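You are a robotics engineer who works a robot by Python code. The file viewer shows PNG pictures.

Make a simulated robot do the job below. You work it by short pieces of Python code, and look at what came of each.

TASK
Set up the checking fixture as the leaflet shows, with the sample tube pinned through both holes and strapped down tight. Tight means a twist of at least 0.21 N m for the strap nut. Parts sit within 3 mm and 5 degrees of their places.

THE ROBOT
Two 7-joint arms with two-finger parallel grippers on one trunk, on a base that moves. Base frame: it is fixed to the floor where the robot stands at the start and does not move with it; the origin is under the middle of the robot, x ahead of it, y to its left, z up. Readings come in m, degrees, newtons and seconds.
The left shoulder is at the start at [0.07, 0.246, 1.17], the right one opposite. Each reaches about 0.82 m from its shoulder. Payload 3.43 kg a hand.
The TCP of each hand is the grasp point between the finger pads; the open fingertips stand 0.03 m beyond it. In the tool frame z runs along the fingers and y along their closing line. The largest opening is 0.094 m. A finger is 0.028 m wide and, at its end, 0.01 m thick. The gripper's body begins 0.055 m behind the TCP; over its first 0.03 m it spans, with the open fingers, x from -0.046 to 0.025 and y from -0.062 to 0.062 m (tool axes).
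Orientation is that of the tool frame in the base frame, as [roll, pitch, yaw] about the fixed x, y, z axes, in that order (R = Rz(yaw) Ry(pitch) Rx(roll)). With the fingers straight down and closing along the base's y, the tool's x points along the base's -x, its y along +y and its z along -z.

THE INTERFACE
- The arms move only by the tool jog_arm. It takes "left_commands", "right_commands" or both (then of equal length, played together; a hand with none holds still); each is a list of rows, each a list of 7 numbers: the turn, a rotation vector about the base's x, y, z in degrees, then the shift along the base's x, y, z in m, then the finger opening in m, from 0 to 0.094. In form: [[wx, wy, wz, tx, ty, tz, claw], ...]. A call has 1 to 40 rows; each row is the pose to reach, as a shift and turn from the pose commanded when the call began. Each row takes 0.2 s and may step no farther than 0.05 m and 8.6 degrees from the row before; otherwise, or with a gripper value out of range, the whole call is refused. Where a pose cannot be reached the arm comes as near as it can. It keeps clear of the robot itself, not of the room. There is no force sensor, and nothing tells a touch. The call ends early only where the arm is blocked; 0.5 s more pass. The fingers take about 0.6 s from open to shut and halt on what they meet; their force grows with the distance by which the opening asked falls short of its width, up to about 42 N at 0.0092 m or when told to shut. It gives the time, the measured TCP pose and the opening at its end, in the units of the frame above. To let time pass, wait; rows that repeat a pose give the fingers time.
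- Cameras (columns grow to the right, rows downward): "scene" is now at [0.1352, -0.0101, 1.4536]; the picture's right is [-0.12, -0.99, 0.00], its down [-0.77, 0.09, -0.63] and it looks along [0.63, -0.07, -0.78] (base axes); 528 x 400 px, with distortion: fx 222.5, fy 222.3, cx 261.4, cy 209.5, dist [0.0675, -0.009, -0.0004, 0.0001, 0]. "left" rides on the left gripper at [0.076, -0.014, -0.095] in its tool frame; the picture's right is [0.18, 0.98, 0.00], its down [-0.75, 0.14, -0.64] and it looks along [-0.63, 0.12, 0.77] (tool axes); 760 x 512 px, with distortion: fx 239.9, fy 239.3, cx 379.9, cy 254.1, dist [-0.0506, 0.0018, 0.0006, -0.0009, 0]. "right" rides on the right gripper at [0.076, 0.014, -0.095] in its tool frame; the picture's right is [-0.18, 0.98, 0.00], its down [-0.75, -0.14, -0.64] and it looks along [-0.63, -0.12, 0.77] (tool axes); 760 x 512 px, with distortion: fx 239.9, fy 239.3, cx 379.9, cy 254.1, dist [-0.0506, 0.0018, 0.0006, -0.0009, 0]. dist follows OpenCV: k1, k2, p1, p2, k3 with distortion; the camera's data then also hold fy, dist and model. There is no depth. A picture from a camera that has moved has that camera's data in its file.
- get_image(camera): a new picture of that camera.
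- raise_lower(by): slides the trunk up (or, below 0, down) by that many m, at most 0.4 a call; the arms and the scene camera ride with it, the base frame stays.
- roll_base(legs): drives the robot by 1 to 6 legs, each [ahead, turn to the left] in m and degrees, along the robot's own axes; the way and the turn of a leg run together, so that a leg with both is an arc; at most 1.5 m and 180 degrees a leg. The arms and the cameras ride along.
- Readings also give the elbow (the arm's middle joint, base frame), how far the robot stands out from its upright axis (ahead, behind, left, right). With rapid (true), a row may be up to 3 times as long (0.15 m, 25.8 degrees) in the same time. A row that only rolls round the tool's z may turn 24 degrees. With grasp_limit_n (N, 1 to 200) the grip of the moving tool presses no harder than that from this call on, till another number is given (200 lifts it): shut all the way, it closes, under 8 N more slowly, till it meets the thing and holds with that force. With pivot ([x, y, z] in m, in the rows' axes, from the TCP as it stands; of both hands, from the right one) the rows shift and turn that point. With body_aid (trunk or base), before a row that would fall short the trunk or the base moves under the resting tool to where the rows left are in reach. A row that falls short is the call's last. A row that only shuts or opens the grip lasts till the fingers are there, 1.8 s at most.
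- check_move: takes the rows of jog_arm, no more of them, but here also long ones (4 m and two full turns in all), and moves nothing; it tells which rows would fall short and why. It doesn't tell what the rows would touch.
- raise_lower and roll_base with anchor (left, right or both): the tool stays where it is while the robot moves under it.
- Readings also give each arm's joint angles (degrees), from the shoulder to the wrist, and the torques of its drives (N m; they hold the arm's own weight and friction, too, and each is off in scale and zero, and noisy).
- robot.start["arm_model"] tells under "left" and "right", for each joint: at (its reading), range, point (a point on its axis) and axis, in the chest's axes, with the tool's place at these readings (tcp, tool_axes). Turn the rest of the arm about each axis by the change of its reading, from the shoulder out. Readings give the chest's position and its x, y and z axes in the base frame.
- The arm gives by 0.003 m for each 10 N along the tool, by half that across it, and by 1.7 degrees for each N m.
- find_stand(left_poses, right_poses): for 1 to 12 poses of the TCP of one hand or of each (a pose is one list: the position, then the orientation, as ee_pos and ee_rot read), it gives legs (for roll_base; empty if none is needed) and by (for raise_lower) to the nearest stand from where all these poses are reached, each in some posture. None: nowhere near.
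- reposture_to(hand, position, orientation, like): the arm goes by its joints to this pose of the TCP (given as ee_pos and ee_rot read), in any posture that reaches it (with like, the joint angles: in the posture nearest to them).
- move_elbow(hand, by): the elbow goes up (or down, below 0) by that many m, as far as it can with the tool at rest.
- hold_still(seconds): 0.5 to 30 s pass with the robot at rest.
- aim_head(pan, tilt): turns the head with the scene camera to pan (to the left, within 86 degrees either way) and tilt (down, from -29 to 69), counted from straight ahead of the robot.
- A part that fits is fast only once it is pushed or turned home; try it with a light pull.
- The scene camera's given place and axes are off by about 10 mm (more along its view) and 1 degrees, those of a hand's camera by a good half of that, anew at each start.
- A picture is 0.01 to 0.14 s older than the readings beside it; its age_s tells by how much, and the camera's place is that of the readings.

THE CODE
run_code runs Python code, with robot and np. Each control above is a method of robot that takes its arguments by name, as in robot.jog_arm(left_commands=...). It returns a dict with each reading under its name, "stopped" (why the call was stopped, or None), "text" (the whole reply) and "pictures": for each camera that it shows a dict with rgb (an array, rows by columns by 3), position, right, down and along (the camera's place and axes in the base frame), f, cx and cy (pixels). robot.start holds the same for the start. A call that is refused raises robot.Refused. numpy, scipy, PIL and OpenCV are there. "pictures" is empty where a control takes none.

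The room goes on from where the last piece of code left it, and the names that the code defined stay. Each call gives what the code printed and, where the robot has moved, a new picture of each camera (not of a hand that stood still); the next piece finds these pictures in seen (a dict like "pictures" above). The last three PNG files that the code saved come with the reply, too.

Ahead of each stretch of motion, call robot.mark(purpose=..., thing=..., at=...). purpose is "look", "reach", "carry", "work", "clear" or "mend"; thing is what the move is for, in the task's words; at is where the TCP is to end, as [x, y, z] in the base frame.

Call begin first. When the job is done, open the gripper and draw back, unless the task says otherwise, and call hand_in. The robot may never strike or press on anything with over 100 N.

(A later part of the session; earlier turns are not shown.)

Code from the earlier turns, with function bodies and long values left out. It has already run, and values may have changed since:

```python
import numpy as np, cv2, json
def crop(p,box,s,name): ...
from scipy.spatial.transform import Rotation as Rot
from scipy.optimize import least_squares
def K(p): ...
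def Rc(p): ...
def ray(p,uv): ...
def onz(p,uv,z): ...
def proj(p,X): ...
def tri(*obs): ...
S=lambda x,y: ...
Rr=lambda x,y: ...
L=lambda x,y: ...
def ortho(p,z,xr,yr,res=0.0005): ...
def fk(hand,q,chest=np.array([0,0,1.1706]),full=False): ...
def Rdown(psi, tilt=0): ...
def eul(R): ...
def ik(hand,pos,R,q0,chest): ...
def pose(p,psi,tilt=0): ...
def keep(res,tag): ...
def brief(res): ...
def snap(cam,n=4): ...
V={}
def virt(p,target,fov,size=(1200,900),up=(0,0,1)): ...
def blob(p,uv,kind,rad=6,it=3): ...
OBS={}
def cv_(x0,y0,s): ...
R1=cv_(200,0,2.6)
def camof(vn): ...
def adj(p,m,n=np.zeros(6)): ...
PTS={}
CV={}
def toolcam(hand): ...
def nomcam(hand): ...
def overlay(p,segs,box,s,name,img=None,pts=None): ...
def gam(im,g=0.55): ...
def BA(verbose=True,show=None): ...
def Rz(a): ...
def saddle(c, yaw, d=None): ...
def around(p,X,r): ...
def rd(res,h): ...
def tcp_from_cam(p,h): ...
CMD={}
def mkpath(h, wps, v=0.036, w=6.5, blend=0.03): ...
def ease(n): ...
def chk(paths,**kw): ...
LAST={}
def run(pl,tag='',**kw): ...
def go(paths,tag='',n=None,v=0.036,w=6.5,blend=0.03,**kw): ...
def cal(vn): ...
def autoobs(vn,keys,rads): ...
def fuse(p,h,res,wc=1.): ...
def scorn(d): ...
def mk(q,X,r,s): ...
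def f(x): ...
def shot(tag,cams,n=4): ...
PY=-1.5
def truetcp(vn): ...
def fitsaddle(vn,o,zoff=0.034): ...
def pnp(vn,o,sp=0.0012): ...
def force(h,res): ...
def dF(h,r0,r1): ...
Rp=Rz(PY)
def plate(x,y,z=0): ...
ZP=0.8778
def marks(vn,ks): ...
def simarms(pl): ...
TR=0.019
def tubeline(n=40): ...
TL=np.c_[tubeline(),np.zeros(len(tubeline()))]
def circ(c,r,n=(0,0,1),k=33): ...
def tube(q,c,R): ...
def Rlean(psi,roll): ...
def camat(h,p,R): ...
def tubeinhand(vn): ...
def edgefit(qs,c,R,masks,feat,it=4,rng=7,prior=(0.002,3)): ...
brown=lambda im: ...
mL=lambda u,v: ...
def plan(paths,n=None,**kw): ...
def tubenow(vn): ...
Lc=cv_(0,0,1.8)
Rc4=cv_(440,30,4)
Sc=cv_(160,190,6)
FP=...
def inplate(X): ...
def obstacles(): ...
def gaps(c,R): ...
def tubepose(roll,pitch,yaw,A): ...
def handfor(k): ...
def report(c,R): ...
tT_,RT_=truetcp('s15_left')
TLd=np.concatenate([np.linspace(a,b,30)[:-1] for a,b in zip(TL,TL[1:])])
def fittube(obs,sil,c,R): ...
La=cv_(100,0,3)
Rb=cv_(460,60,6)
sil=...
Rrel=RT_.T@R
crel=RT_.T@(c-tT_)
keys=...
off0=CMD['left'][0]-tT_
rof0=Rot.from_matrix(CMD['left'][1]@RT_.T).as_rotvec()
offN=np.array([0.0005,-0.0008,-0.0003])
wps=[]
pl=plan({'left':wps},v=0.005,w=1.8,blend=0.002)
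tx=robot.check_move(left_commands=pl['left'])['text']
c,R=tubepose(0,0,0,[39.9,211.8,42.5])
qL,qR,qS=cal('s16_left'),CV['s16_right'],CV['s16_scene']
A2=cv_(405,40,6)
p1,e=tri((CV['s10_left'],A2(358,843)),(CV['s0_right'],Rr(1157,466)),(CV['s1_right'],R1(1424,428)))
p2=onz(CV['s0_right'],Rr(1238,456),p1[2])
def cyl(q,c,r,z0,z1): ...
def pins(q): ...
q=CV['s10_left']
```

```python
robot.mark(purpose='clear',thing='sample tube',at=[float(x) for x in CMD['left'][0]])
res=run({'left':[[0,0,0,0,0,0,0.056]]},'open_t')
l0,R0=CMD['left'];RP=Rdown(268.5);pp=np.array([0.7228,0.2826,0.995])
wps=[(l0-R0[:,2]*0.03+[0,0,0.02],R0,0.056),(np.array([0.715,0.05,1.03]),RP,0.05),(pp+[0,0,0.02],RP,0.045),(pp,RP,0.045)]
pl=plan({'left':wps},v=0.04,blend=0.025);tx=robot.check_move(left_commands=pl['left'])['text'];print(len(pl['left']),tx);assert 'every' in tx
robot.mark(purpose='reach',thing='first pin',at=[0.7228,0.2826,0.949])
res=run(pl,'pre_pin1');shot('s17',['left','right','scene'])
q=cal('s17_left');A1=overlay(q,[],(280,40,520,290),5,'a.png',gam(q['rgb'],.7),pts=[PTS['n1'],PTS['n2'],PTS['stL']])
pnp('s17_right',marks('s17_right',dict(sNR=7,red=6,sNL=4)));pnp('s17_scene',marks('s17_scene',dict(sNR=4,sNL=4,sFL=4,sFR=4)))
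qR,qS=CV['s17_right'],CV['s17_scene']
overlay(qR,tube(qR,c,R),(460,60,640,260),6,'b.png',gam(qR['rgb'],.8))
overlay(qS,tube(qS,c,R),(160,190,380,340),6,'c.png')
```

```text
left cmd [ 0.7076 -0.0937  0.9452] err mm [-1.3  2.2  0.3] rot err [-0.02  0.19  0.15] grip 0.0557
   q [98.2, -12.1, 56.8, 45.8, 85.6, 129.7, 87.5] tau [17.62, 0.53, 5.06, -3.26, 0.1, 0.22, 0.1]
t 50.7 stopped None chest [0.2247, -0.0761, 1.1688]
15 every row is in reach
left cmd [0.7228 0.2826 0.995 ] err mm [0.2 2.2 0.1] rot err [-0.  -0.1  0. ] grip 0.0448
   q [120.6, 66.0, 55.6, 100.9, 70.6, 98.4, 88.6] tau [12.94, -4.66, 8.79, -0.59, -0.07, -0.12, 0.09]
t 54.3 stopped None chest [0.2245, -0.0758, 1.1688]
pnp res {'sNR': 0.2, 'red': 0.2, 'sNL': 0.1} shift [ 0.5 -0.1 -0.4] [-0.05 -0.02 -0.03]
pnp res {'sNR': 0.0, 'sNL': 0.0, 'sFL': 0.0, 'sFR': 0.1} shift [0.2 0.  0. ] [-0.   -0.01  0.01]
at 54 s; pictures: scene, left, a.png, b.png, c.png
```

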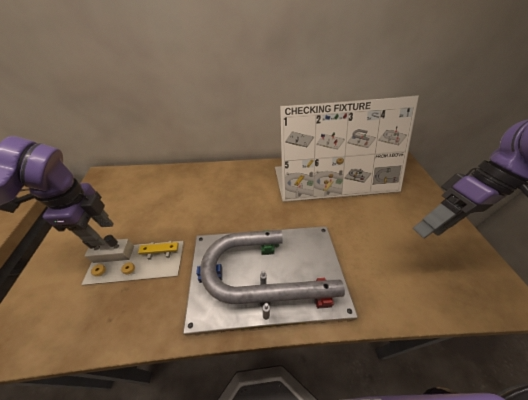

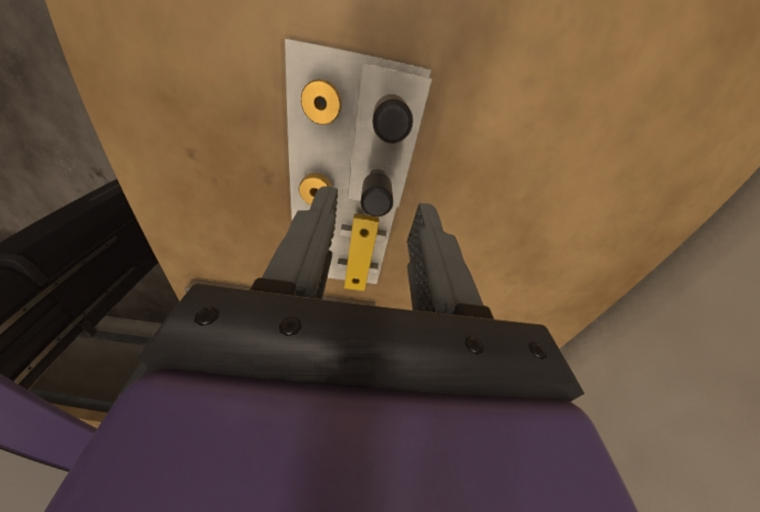

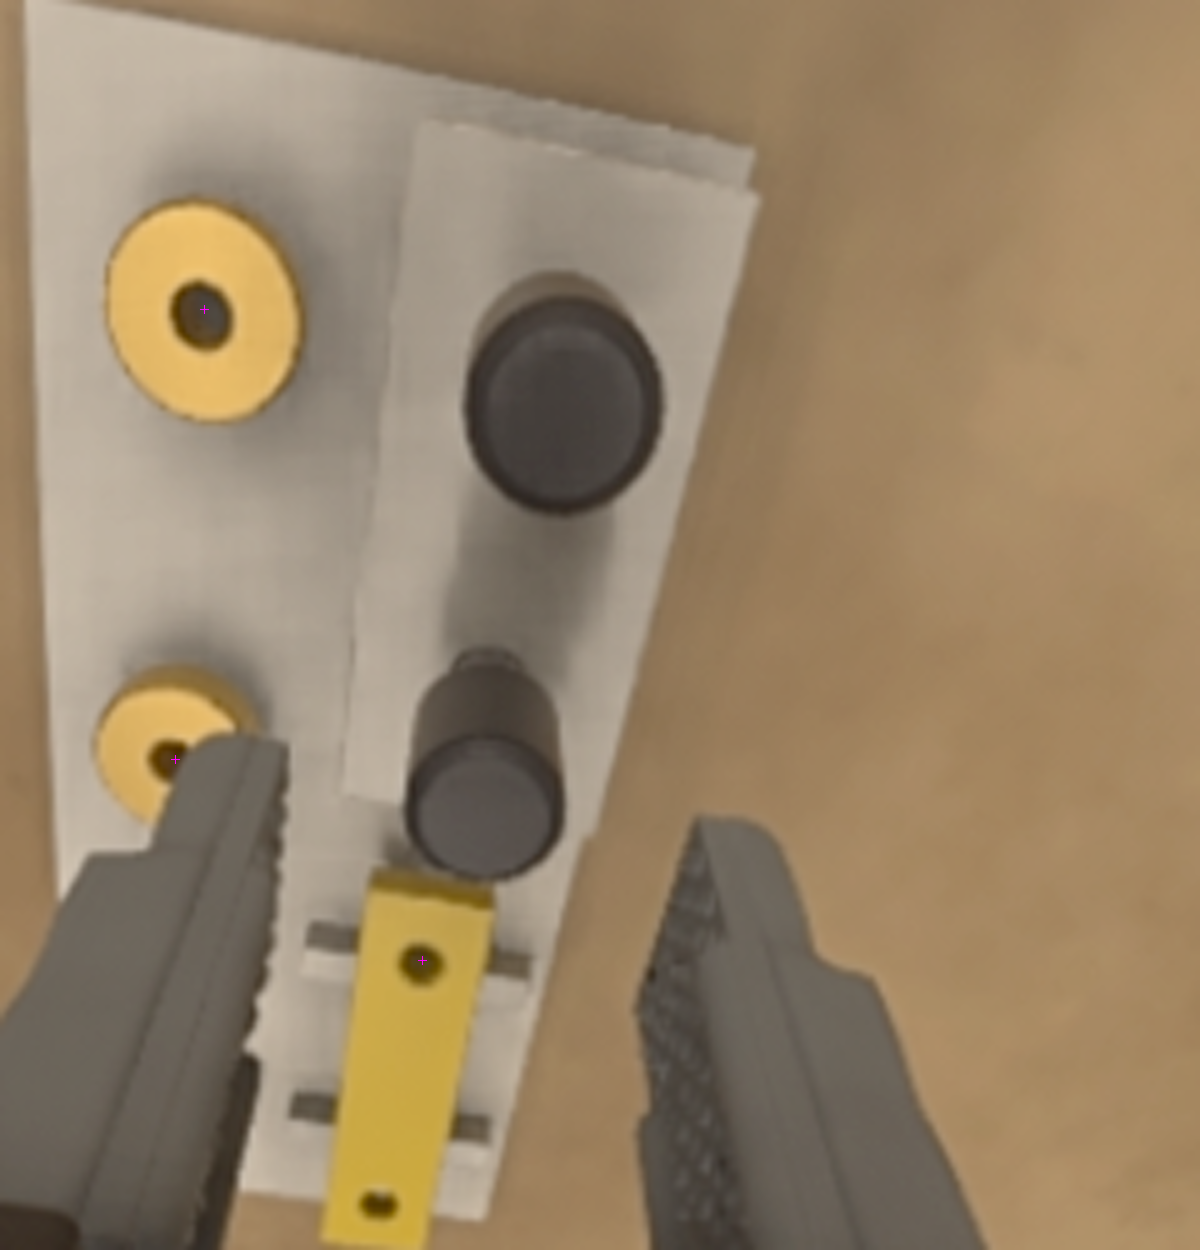

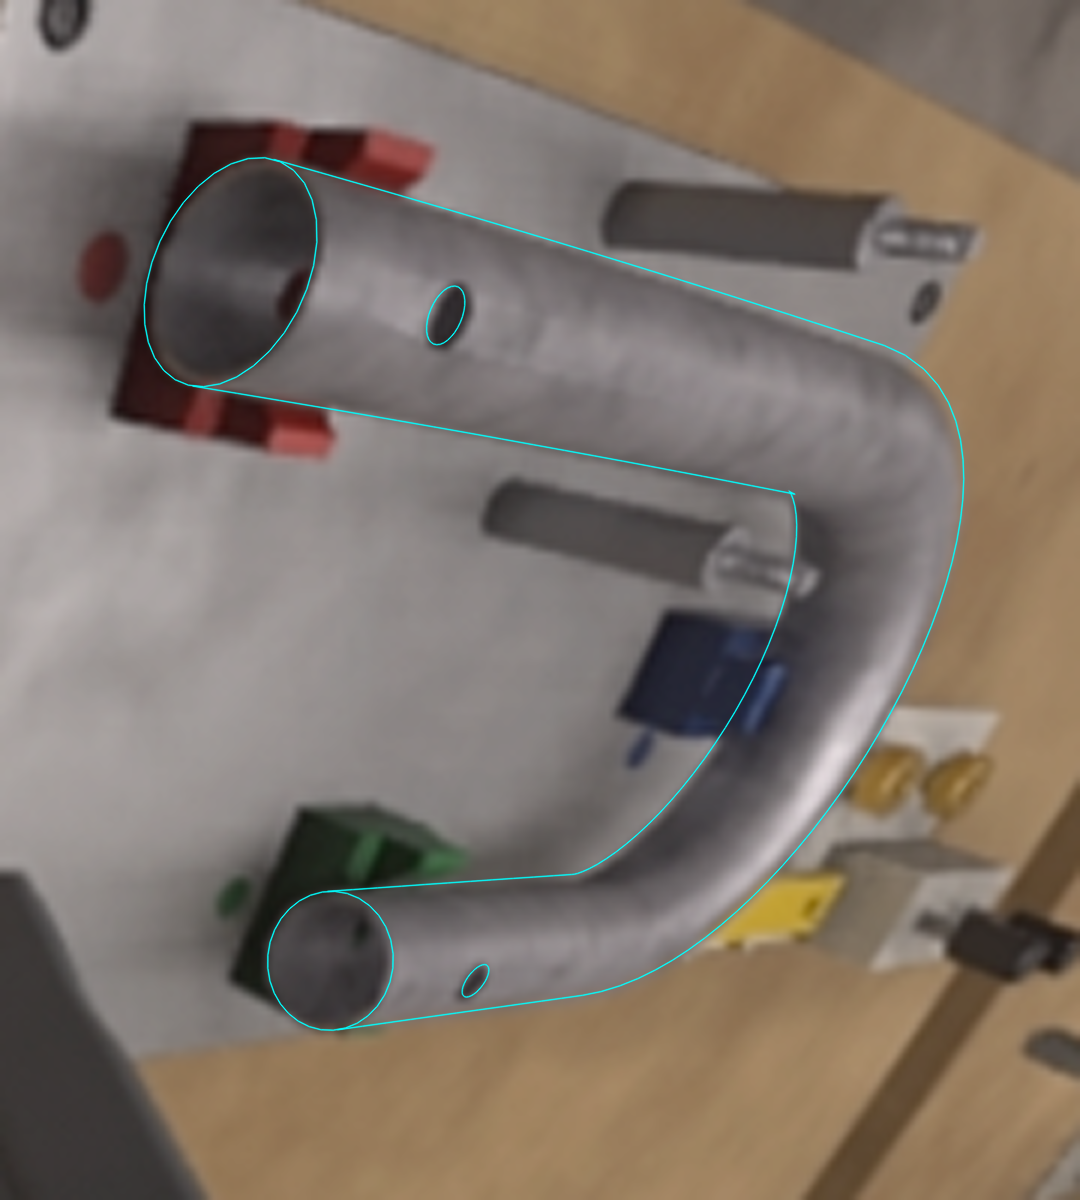

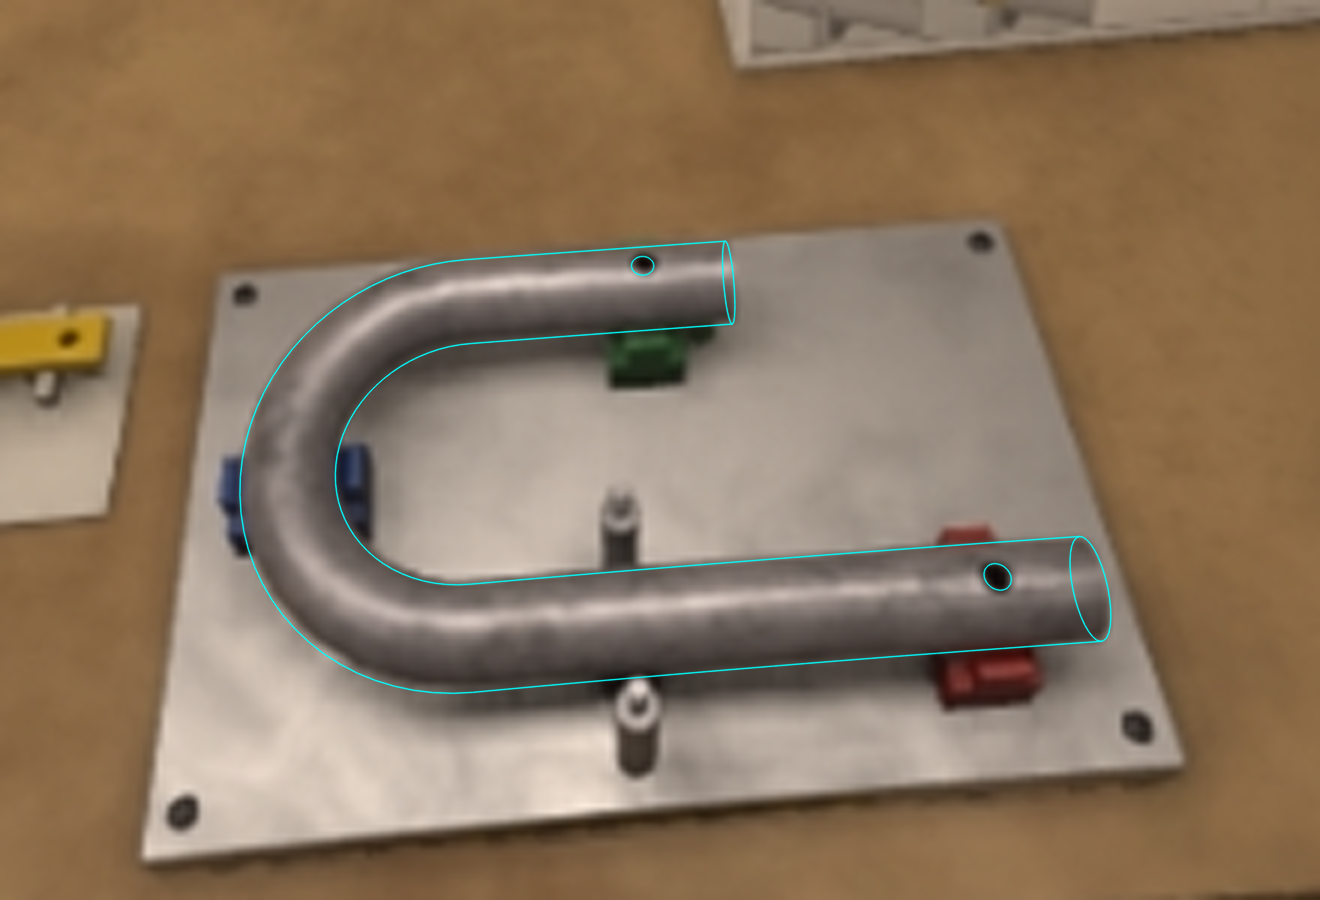

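```python
OBS['s17_left']=dict(n2=A1(202,316),stL=A1(421,964),stR=A1(378,1205),n1=A1(172,761),p1=A1(485,816),p2=A1(565,412))
OBS['s10_left']['p1']=A2(357,841)
BA(show=['p1','n1','n2','stL','stR'])
q=CV['s17_left'];p1=PTS['p1'];p2=onz(q,OBS['s17_left']['p2'],p1[2]);print(p1,p2,p2-p1);print('true tcp',truetcp('s17_left')[0],CMD['left'][0])
def pins(q): return sum([cyl(q,p,0.0102,p1[2]-0.028,p1[2]-0.002)+[circ(p,0.0085)]+cyl(q,p,0.0045,p1[2]-0.043,p1[2]-0.028) for p in(p1,p2)],[])
overlay(q,pins(q),(345,80,425,225),7,'a.png',gam(q['rgb'],.7))
q=CV['s0_right'];overlay(q,pins(q),(595,230,680,290),13,'b.png',gam(q['rgb'],.8))
q=CV['s7_left'];overlay(q,pins(q),(690,240,760,330),10,'c.png',gam(q['rgb'],.8))
```

```text
g [ 0.0241  0.0216  0.0392 -0.0631  0.0133  0.0475  0.03    0.0002]
scene [ 0.6037 -0.6098 -0.119 ] [-3.4761  3.7183  9.8846] sd [0.1588 0.1313 0.081 ] [1.656  1.903  1.2279]
left [ 0.4532  0.1352 -0.0392] [2.548  2.2049 4.3529] sd [0.0801 0.0595 0.0554] [0.1805 0.6062 0.928 ]
right [-0.5352  0.0942  0.3863] [-0.2556  2.8904 -2.1955] sd [0.0788 0.054  0.0526] [0.1988 0.6087 0.9595]
p1 [0.7243 0.283  0.9451] [0.5 0.5 1.1]
n1 [0.6697 0.251  0.8787] [0.5 0.4 1.1]
n2 [0.6742 0.3256 0.8788] [0.5 0.5 1.2]
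stL [0.7206 0.2158 0.8832] [0.5 0.5 1.1]
stR [0.7186 0.1437 0.8834] [0.5 0.4 1.1]
s0_scene {} [ 0.1 -0.1  0.1]
s0_right {} [1.  0.3 0.1]
s0_left {'n2': 0.73} [-0.4 -0.2  0.4]
s1_scene {} [-0.1  0.1 -0. ]
s1_right {'dG1': 0.68, 'st2': 0.91, 'k1': 0.64, 'k2': 1.02} [0.2 0.1 0.8]
s1_left {'hR': 0.65} [-0.6  0.8  0.6]
s2_right {'hR': 0.8} [-0.1 -0.2  0.2]
s2_left {} [ 0.  -0.5  0.1]
s2_scene {} [ 0.   0.  -0.2]
s4_right {} [ 0.2 -0.4 -0.6]
s5_right {} [ 0.3 -0.1 -0.5]
s7_left {} [-0.3  0.3 -0.6]
s7_right {} [-0.2  0.2 -0.4]
s10_right {} [-0.   0.  -0.1]
s10_left {} [-0.1 -0.5  0.4]
s17_left {} [-0.   0.2 -0.2]
left {1: 0.63, 3: 0.8} 
right {1: 0.71, 3: 0.73} 
[0.7243 0.283  0.9451] [0.7255 0.3322 0.9451] [0.0013 0.0491 0.    ]
true tcp [0.7231 0.2842 0.9948] [0.7228 0.2826 0.995 ]
at 54 s; pictures: a.png, b.png, c.png
```

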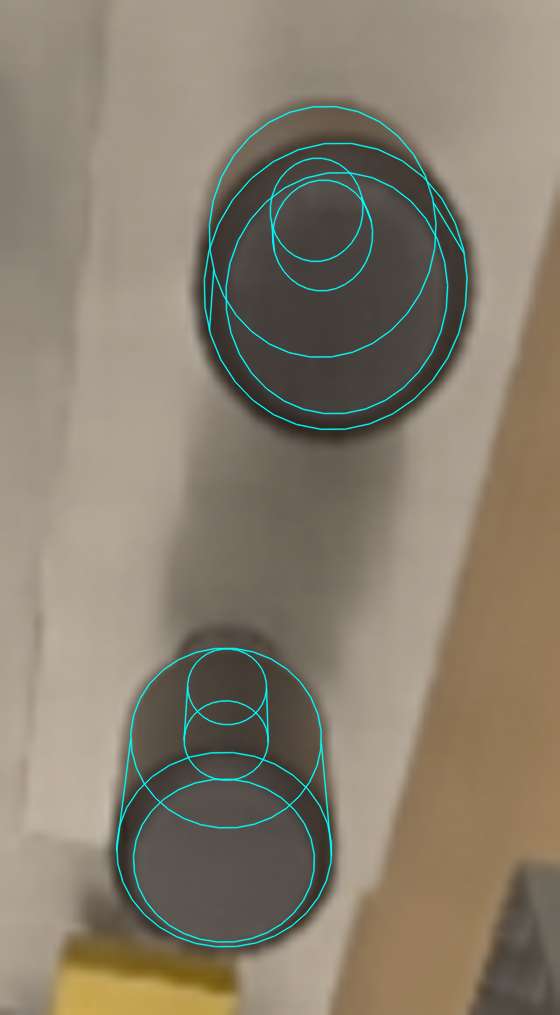

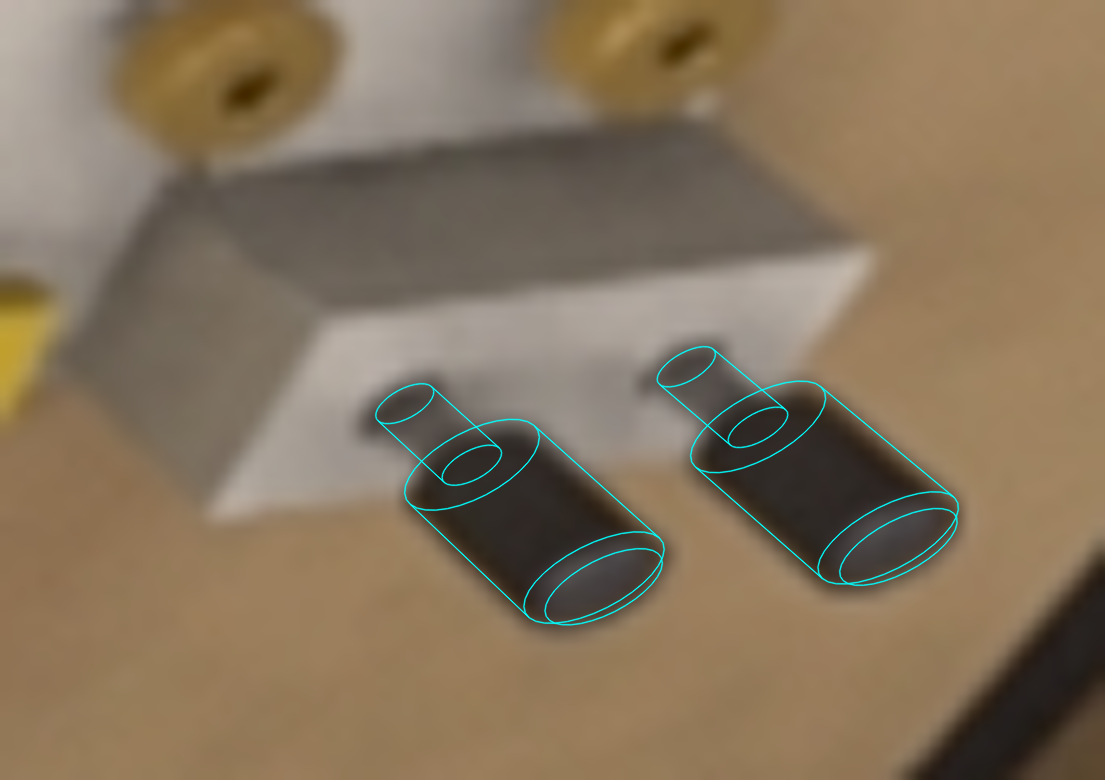

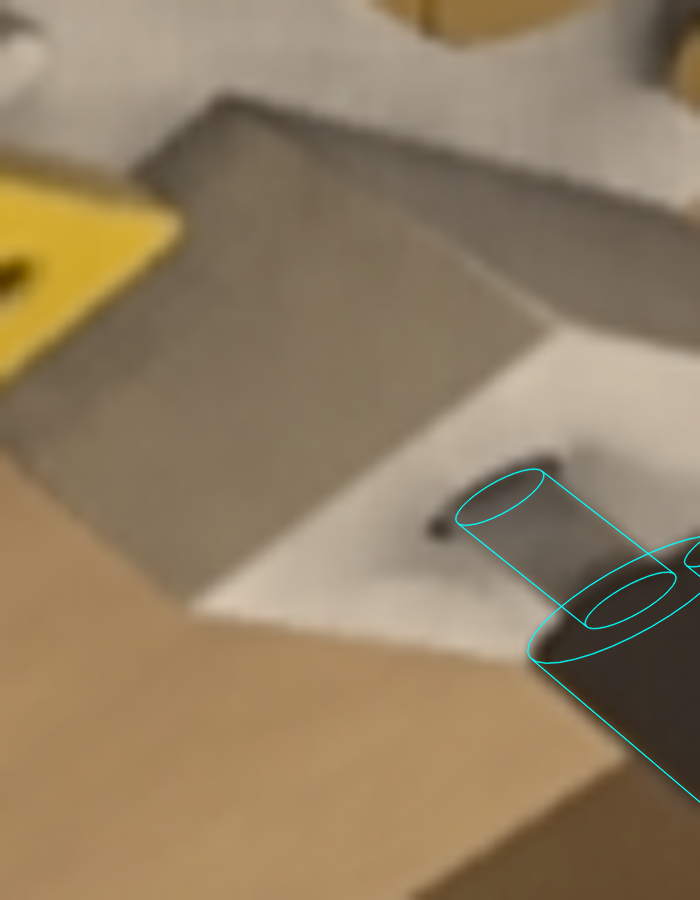

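```python
offL=np.array([0.0003,0.0015,-0.0002])
gp=np.r_[p1[:2],0.950]-offL
pl=plan({'left':[(gp,RP,0.036)]},v=0.018);pl['left'].append(pl['left'][-1][:6]+[0.]);res=run(pl,'grip_pin1');shot('s18',['left'],2)
assert 0.016<res['left_grip_width']<0.025
hS=plate(189.6,176.8,62);tp=np.r_[hS[:2],1.05]-offL*[0,0.5,0]
wps=[(gp+[0,0,0.05],RP,0),(gp+[0,0,0.105],RP,0),(tp+[0,0.02,0.012],RP,0),(tp,RP,0)]
pl=plan({'left':wps},v=0.036,blend=0.03);tx=robot.check_move(left_commands=pl['left'])['text'];print(len(pl['left']),tx);assert 'every' in tx
print(np.round(np.array(pl['left'])[:5,3:6],4))
robot.mark(purpose='carry',thing='first pin',at=[float(x) for x in np.r_[hS[:2],0.973]])
res=run(pl,'pre_ins1');shot('s19',['left','right','scene'])
pnp('s19_right',marks('s19_right',dict(sNR=7,red=6,sNL=4)));pnp('s19_scene',marks('s19_scene',dict(sNR=4,sNL=4,sFL=4,sFR=4)))
q=cal('s19_left');A1=overlay(q,[],(320,110,440,250),9,'a.png',gam(q['rgb'],.7),pts=[hS])
q=CV['s19_right'];A2=overlay(q,[],(510,190,630,290),10,'b.png',gam(q['rgb'],.7),pts=[hS])
q=CV['s19_scene'];A3=overlay(q,[],(235,175,300,250),14,'c.png',gam(q['rgb'],.8),pts=[hS])
```

```text
left cmd [0.724  0.2815 0.9502] err mm [-0.1  1.4 -0.5] rot err [-0.  -0.1  0. ] grip 0.0209
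   q [115.0, 65.3, 54.9, 100.5, 71.0, 91.1, 92.2] tau [12.86, -4.71, 8.7, -0.5, -0.03, -0.14, 0.05]
t 56.4 stopped None chest [0.2246, -0.0758, 1.1688]
17 every row is in reach
[[ 0.      0.      0.0135]
 [ 0.      0.      0.0405]
 [ 0.      0.      0.0742]
 [-0.0008 -0.0099  0.0981]
 [-0.003  -0.0365  0.1056]]
left cmd [ 0.6917 -0.1282  1.05  ] err mm [-0.9  1.2 -0.4] rot err [-0.  -0.1  0. ] grip 0.0208
   q [112.3, 7.6, 76.3, 84.6, 82.9, 98.9, 130.6] tau [15.18, 2.4, 8.48, -2.38, -0.02, -0.17, 0.08]
t 60.4 stopped None chest [0.2247, -0.076, 1.1688]
pnp res {'sNR': 0.5, 'red': 0.7, 'sNL': 0.2} shift [ 0.4  0.1 -0.3] [-0.05 -0.03 -0.02]
pnp res {'sNR': 0.1, 'sNL': 0.1, 'sFL': 0.0, 'sFR': 0.1} shift [0.  0.1 0.1] [ 0.   -0.01 -0.01]
at 60 s; pictures: scene, left, a.png, b.png, c.png
```

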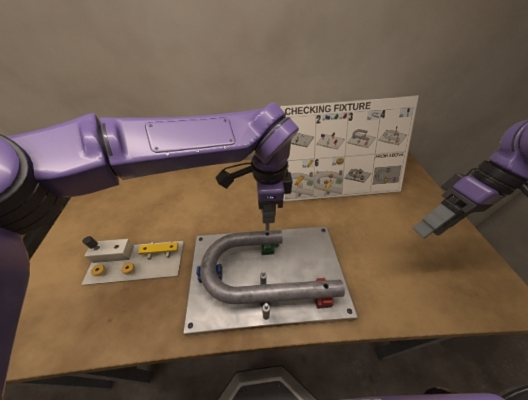

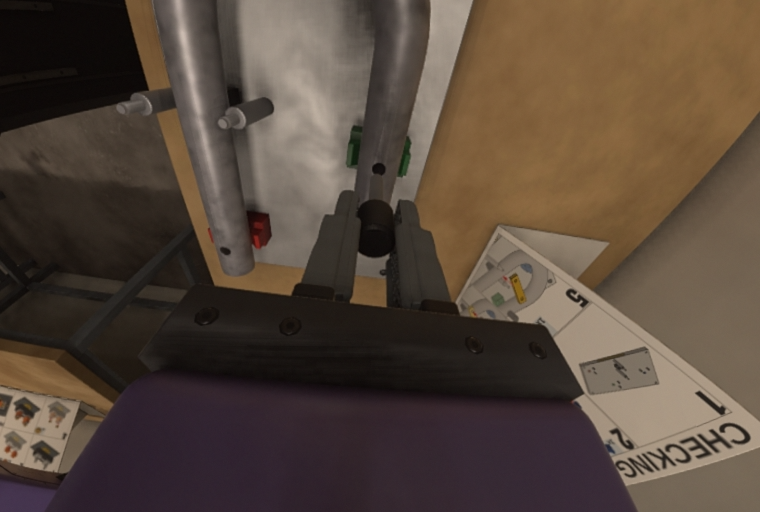

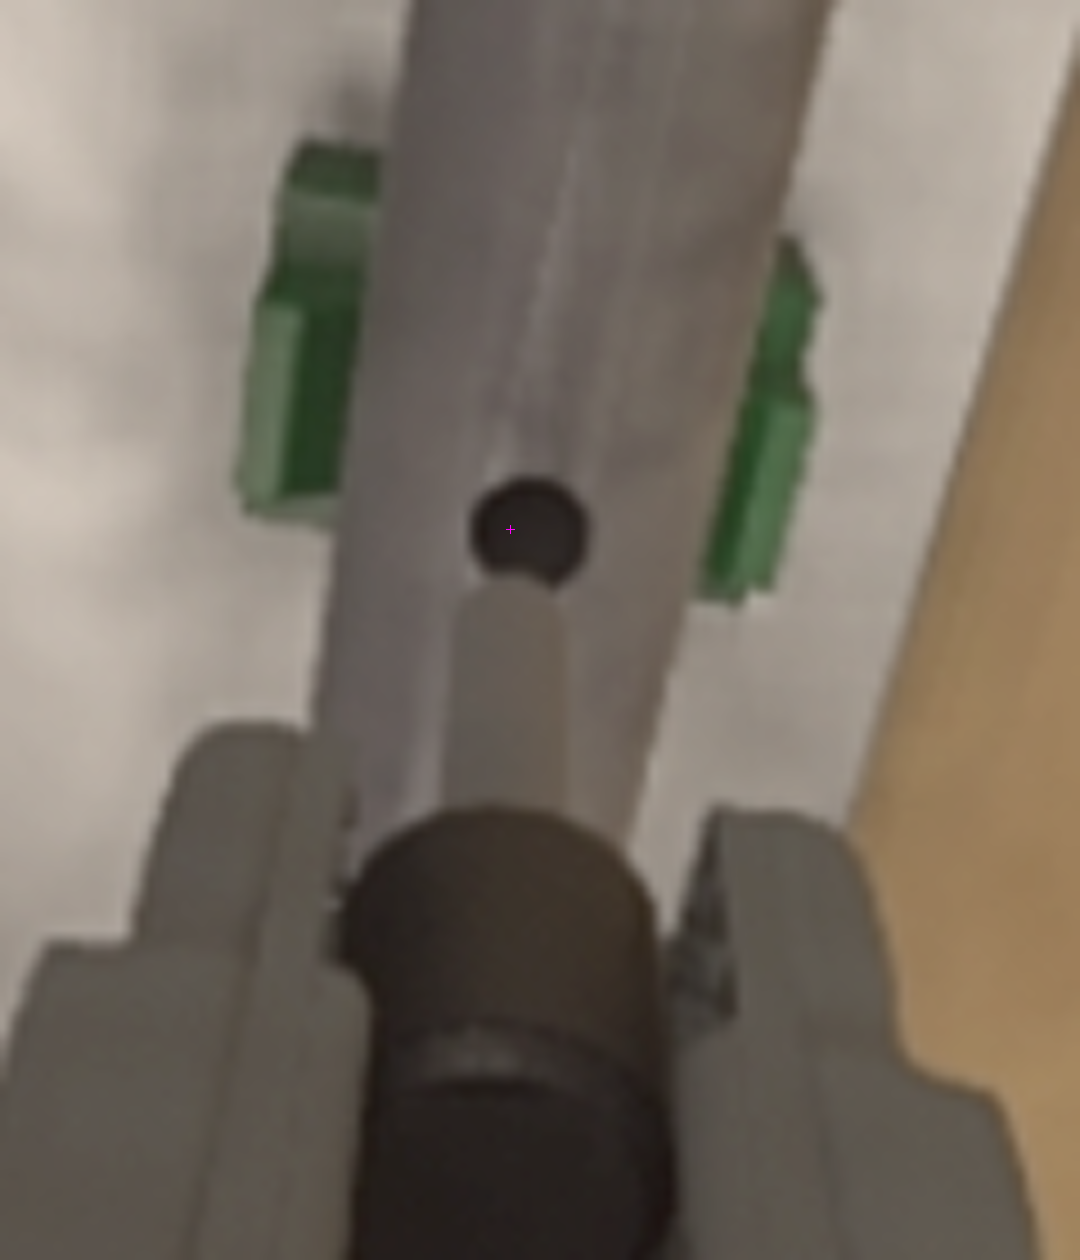

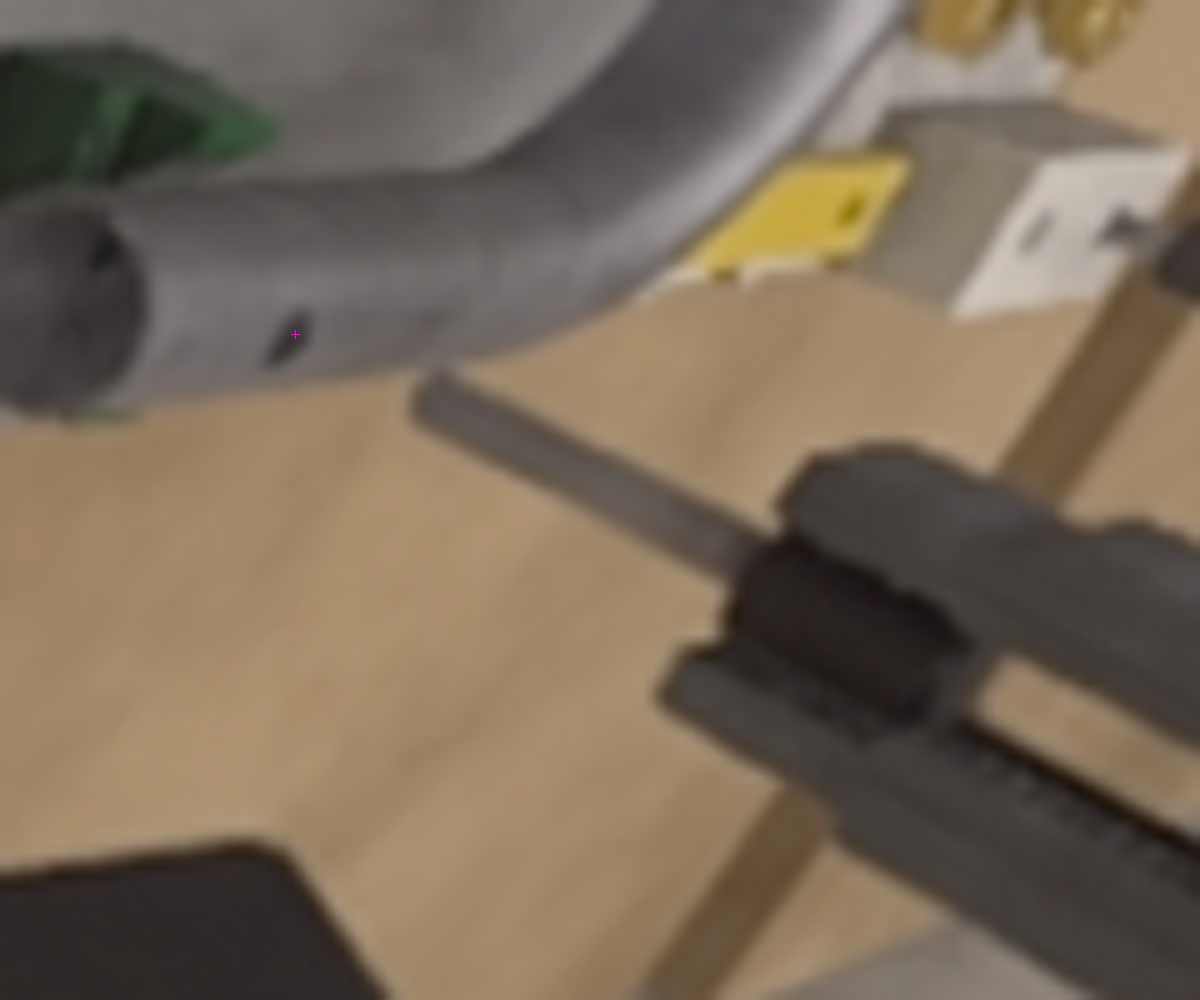

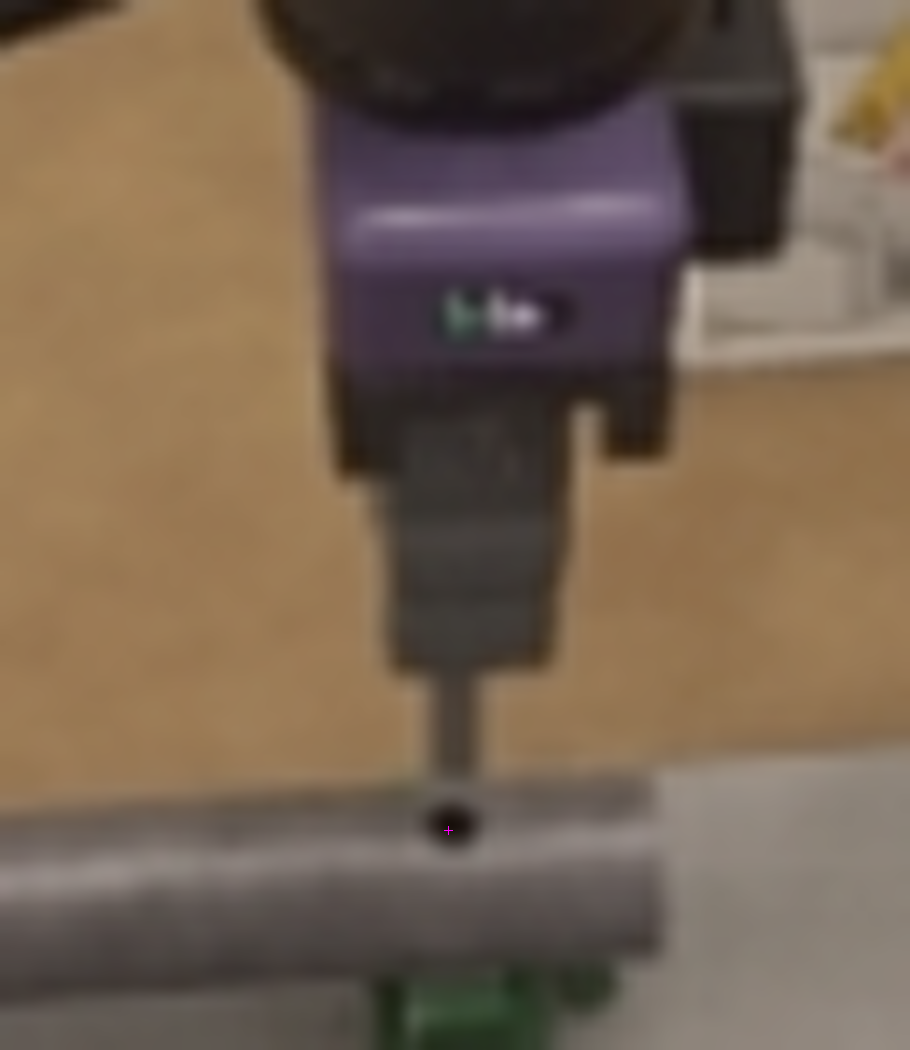

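```python
qL=cal('s19_left');A4=overlay(qL,[],(105,80,285,280),6,'a.png',gam(qL['rgb'],.7),pts=[PTS['st1'],PTS['st2'],plate(39.9,57,62),plate(39.9,57,62)+[0.0001,0,0]])
def fitpin(tips,sides,t0,L_=0.056):
    # tips: tip centre seen in cameras; sides: pixels on the shaft's centre line or head's top centre
    def f(x):
        ax=np.r_[x[3:5],1.];ax/=np.linalg.norm(ax);out=[proj(q,x[:3])[0]-uv for q,uv in tips]
        for q,uv in sides:
            o,d=ray(q,uv);n=np.cross(d,ax);n/=np.linalg.norm(n);out.append([(x[:3]-o)@n/np.linalg.norm(x[:3]-o)*240])
        return np.concatenate(out+[x[3:5]/0.03])
    r=least_squares(f,np.r_[t0,0,0],x_scale=1e-3);print('res',np.round(r.fun,2));return r.x[:3],np.degrees(r.x[3:5])
```

```text
at 60 s; pictures: a.png
```

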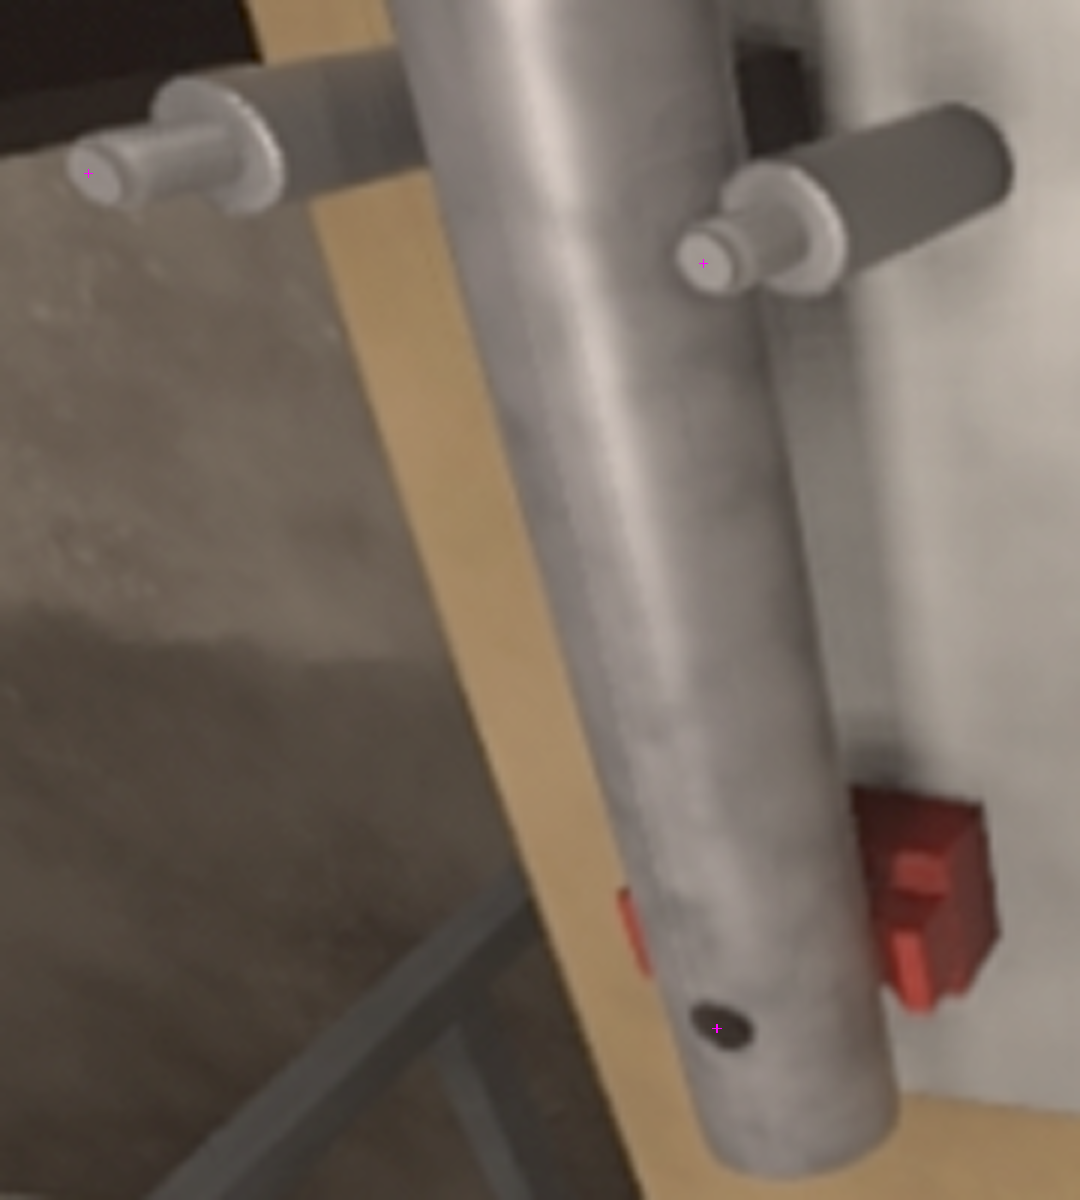

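```python
pnp('s19_left',dict(st1=A4(95,175),st2=A4(706,263)));qL,qR,qS=CV['s19_left'],CV['s19_right'],CV['s19_scene']
HS,e=tri((qL,A1(530,533)),(qR,A2(289,340)),(qS,A3(452,823)));print('hole S',inplate(HS),np.array(e)*1e3,inplate(onz(qL,A1(530,533),ZP+0.0612)))
HL,e=tri((qL,A4(723,1026)),(CV['s17_right'],Rb(448,317)),(CV['s17_scene'],Sc(997,576)));print('hole L',inplate(HL),np.array(e)*1e3)
tip,tilt=fitpin([(qL,A1(511,615)),(qR,A2(426,394))],[(qR,A2(742,560)),(qL,A1(504,800)),(qS,A3(455,700)),(qS,A3(456,770))],np.r_[hS[:2],0.96])
tt,Rt=truetcp('s19_left');print('tip',inplate(tip),'tilt',tilt,'tcp',inplate(tt),'cmd',inplate(CMD['left'][0]))
ax=np.r_[np.radians(tilt),1]
def pinseg(q,tip,ax):
    o=[circ(tip,0.0037),circ(tip+ax*0.0015,0.005),circ(tip+ax*0.056,0.0105),circ(tip+ax*0.083,0.0105)]
    d=np.r_[(tip-q['position'])[:2],0];d/=np.linalg.norm(d);n=np.array([-d[1],d[0],0])*0.005
    return o+[[tip+s_*n+ax*0.0015,tip+s_*n+ax*0.056] for s_ in(1,-1)]
overlay(qL,pinseg(qL,tip,ax)+[circ(HS,0.0055)],(340,150,420,270),9,'a.png',gam(qL['rgb'],.6))
overlay(qR,pinseg(qR,tip,ax)+[circ(HS,0.0055)],(510,190,630,290),10,'b.png',gam(qR['rgb'],.7))
```

```text
pnp res {'st1': 0.2, 'st2': 0.2} shift [0.1 0.2 0.7] [-0.    0.02 -0.03]
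hole S [[191.2 176.3  61.8]] [0.4483 0.4084 0.3936] [[191.6 176.3  61.2]]
hole L [[40.2 57.  61.8]] [0.2656 0.2112 0.24  ]
res [-0.28  0.22 -0.35  0.3  -0.    0.02 -0.48 -0.69  0.02 -0.09]
tip [[189.6 177.2  85.1]] tilt [ 0.03   -0.1541] tcp [[189.4 176.8 172.7]] cmd [[189.6 176.1 172.2]]
at 60 s; pictures: a.png, b.png
```

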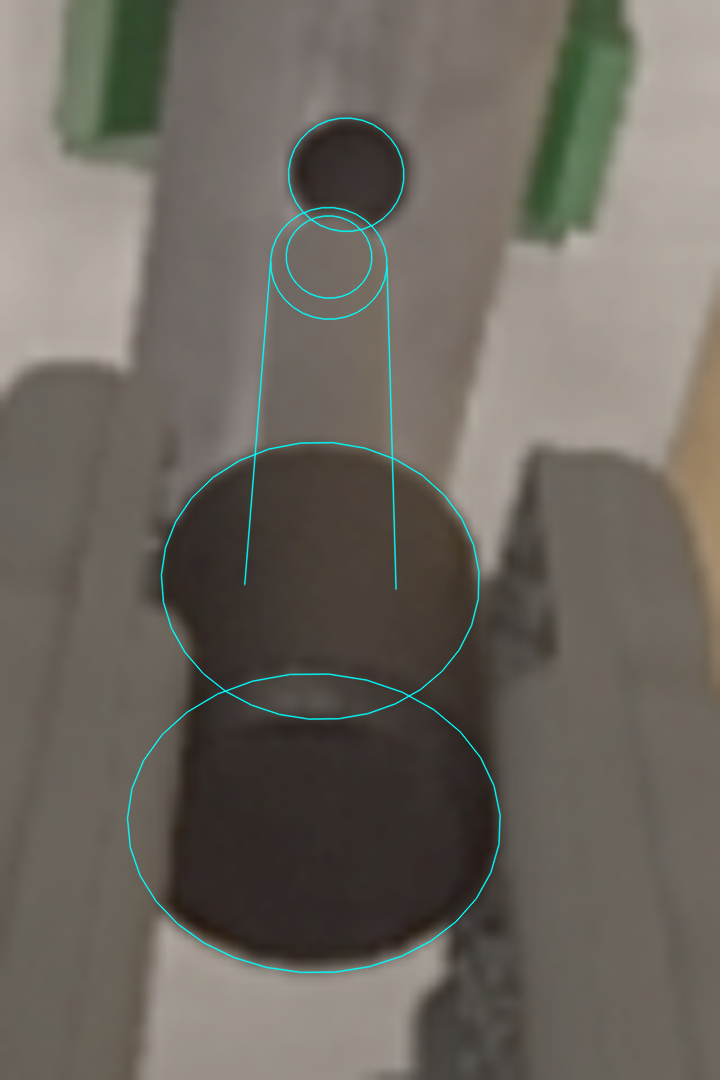

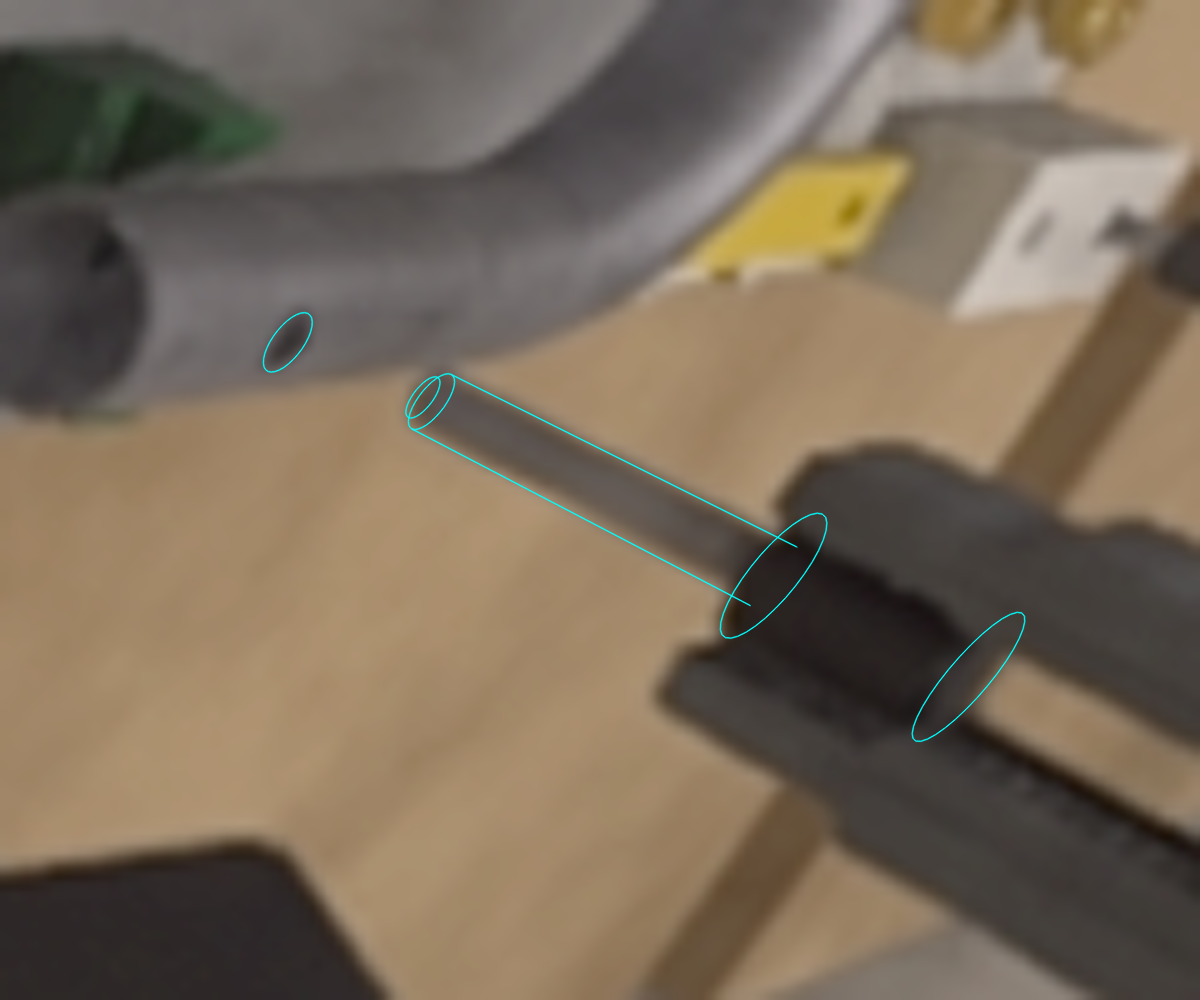

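```python
qL=CV['s19_left']
overlay(qL,saddle(plate(189.6,176.8),PY)+tube(qL,*tubepose(0,0,0,[40.2,211.8,42.8]))+[circ(plate(189.6,176.8,62),0.0057)],(335,115,425,195),13,'a.png',gam(qL['rgb'],.7))
for nm,uv,z in(('wl1',(258,303),38.5),('wl2',(234,492),38.5),('wr1',(815,402),38.5),('wr2',(770,590),38.5),('b0',(305,138),0),('b1',(793,235),0),('t1',(822,298),22.8),('t0',(278,195),22.8)): print(nm,inplate(onz(qL,A1(*uv),ZP+z*1e-3)))
```

```text
wl1 [[162.2 186.3  38.5]]
wl2 [[161.7 167.   38.5]]
wr1 [[219.2 187.2  38.5]]
wr2 [[219.6 167.   38.5]]
b0 [[162.6 194.3   0. ]]
b1 [[218.8 194.5   0. ]]
t1 [[220.  193.6  22.8]]
t0 [[161.9 193.1  22.8]]
at 60 s; pictures: a.png
```

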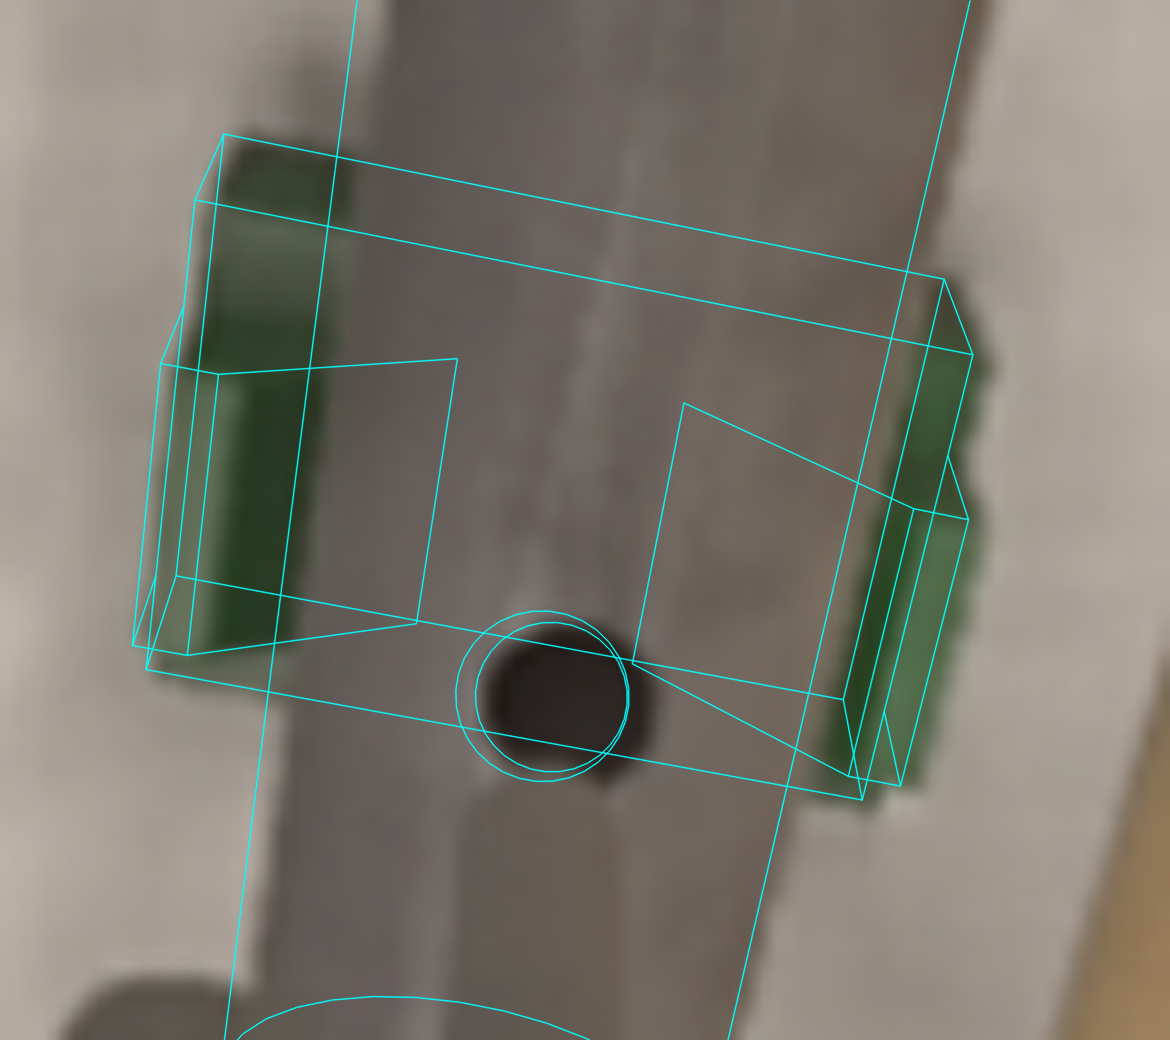

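```python
t=CMD['left'][0]+Rp@[0.0016,-0.0007,0];r0=LAST['res']
res=go({'left':[(t+[0,0,-0.012],RP,0),(t+[0,0,-0.033],RP,0)]},'ins1a',v=0.008,blend=0.002);print('force',dF('left',r0,res))
shot('s20',['left','right'],2)
overlay(cal('s20_left'),[],(340,150,420,270),8,'a.png',gam(V['s20_left']['rgb'],.6))
overlay(cal('s20_right'),[],(490,190,610,290),8,'b.png',gam(V['s20_right']['rgb'],.7))
```

```text
left cmd [ 0.6933 -0.129   1.017 ] err mm [ 0.1 -0.1 -1.2] rot err [ 0.1 -0.1 -0.2] grip 0.0208
   q [108.9, 7.3, 74.8, 85.0, 81.3, 95.4, 132.7] tau [15.41, 1.48, 8.4, -1.83, -0.06, -0.21, 0.1]
t 62.0 stopped None chest [0.2247, -0.076, 1.1688]
force [-0.0033 -0.5523 -0.5156]
at 62 s; pictures: scene, left, a.png, b.png
```

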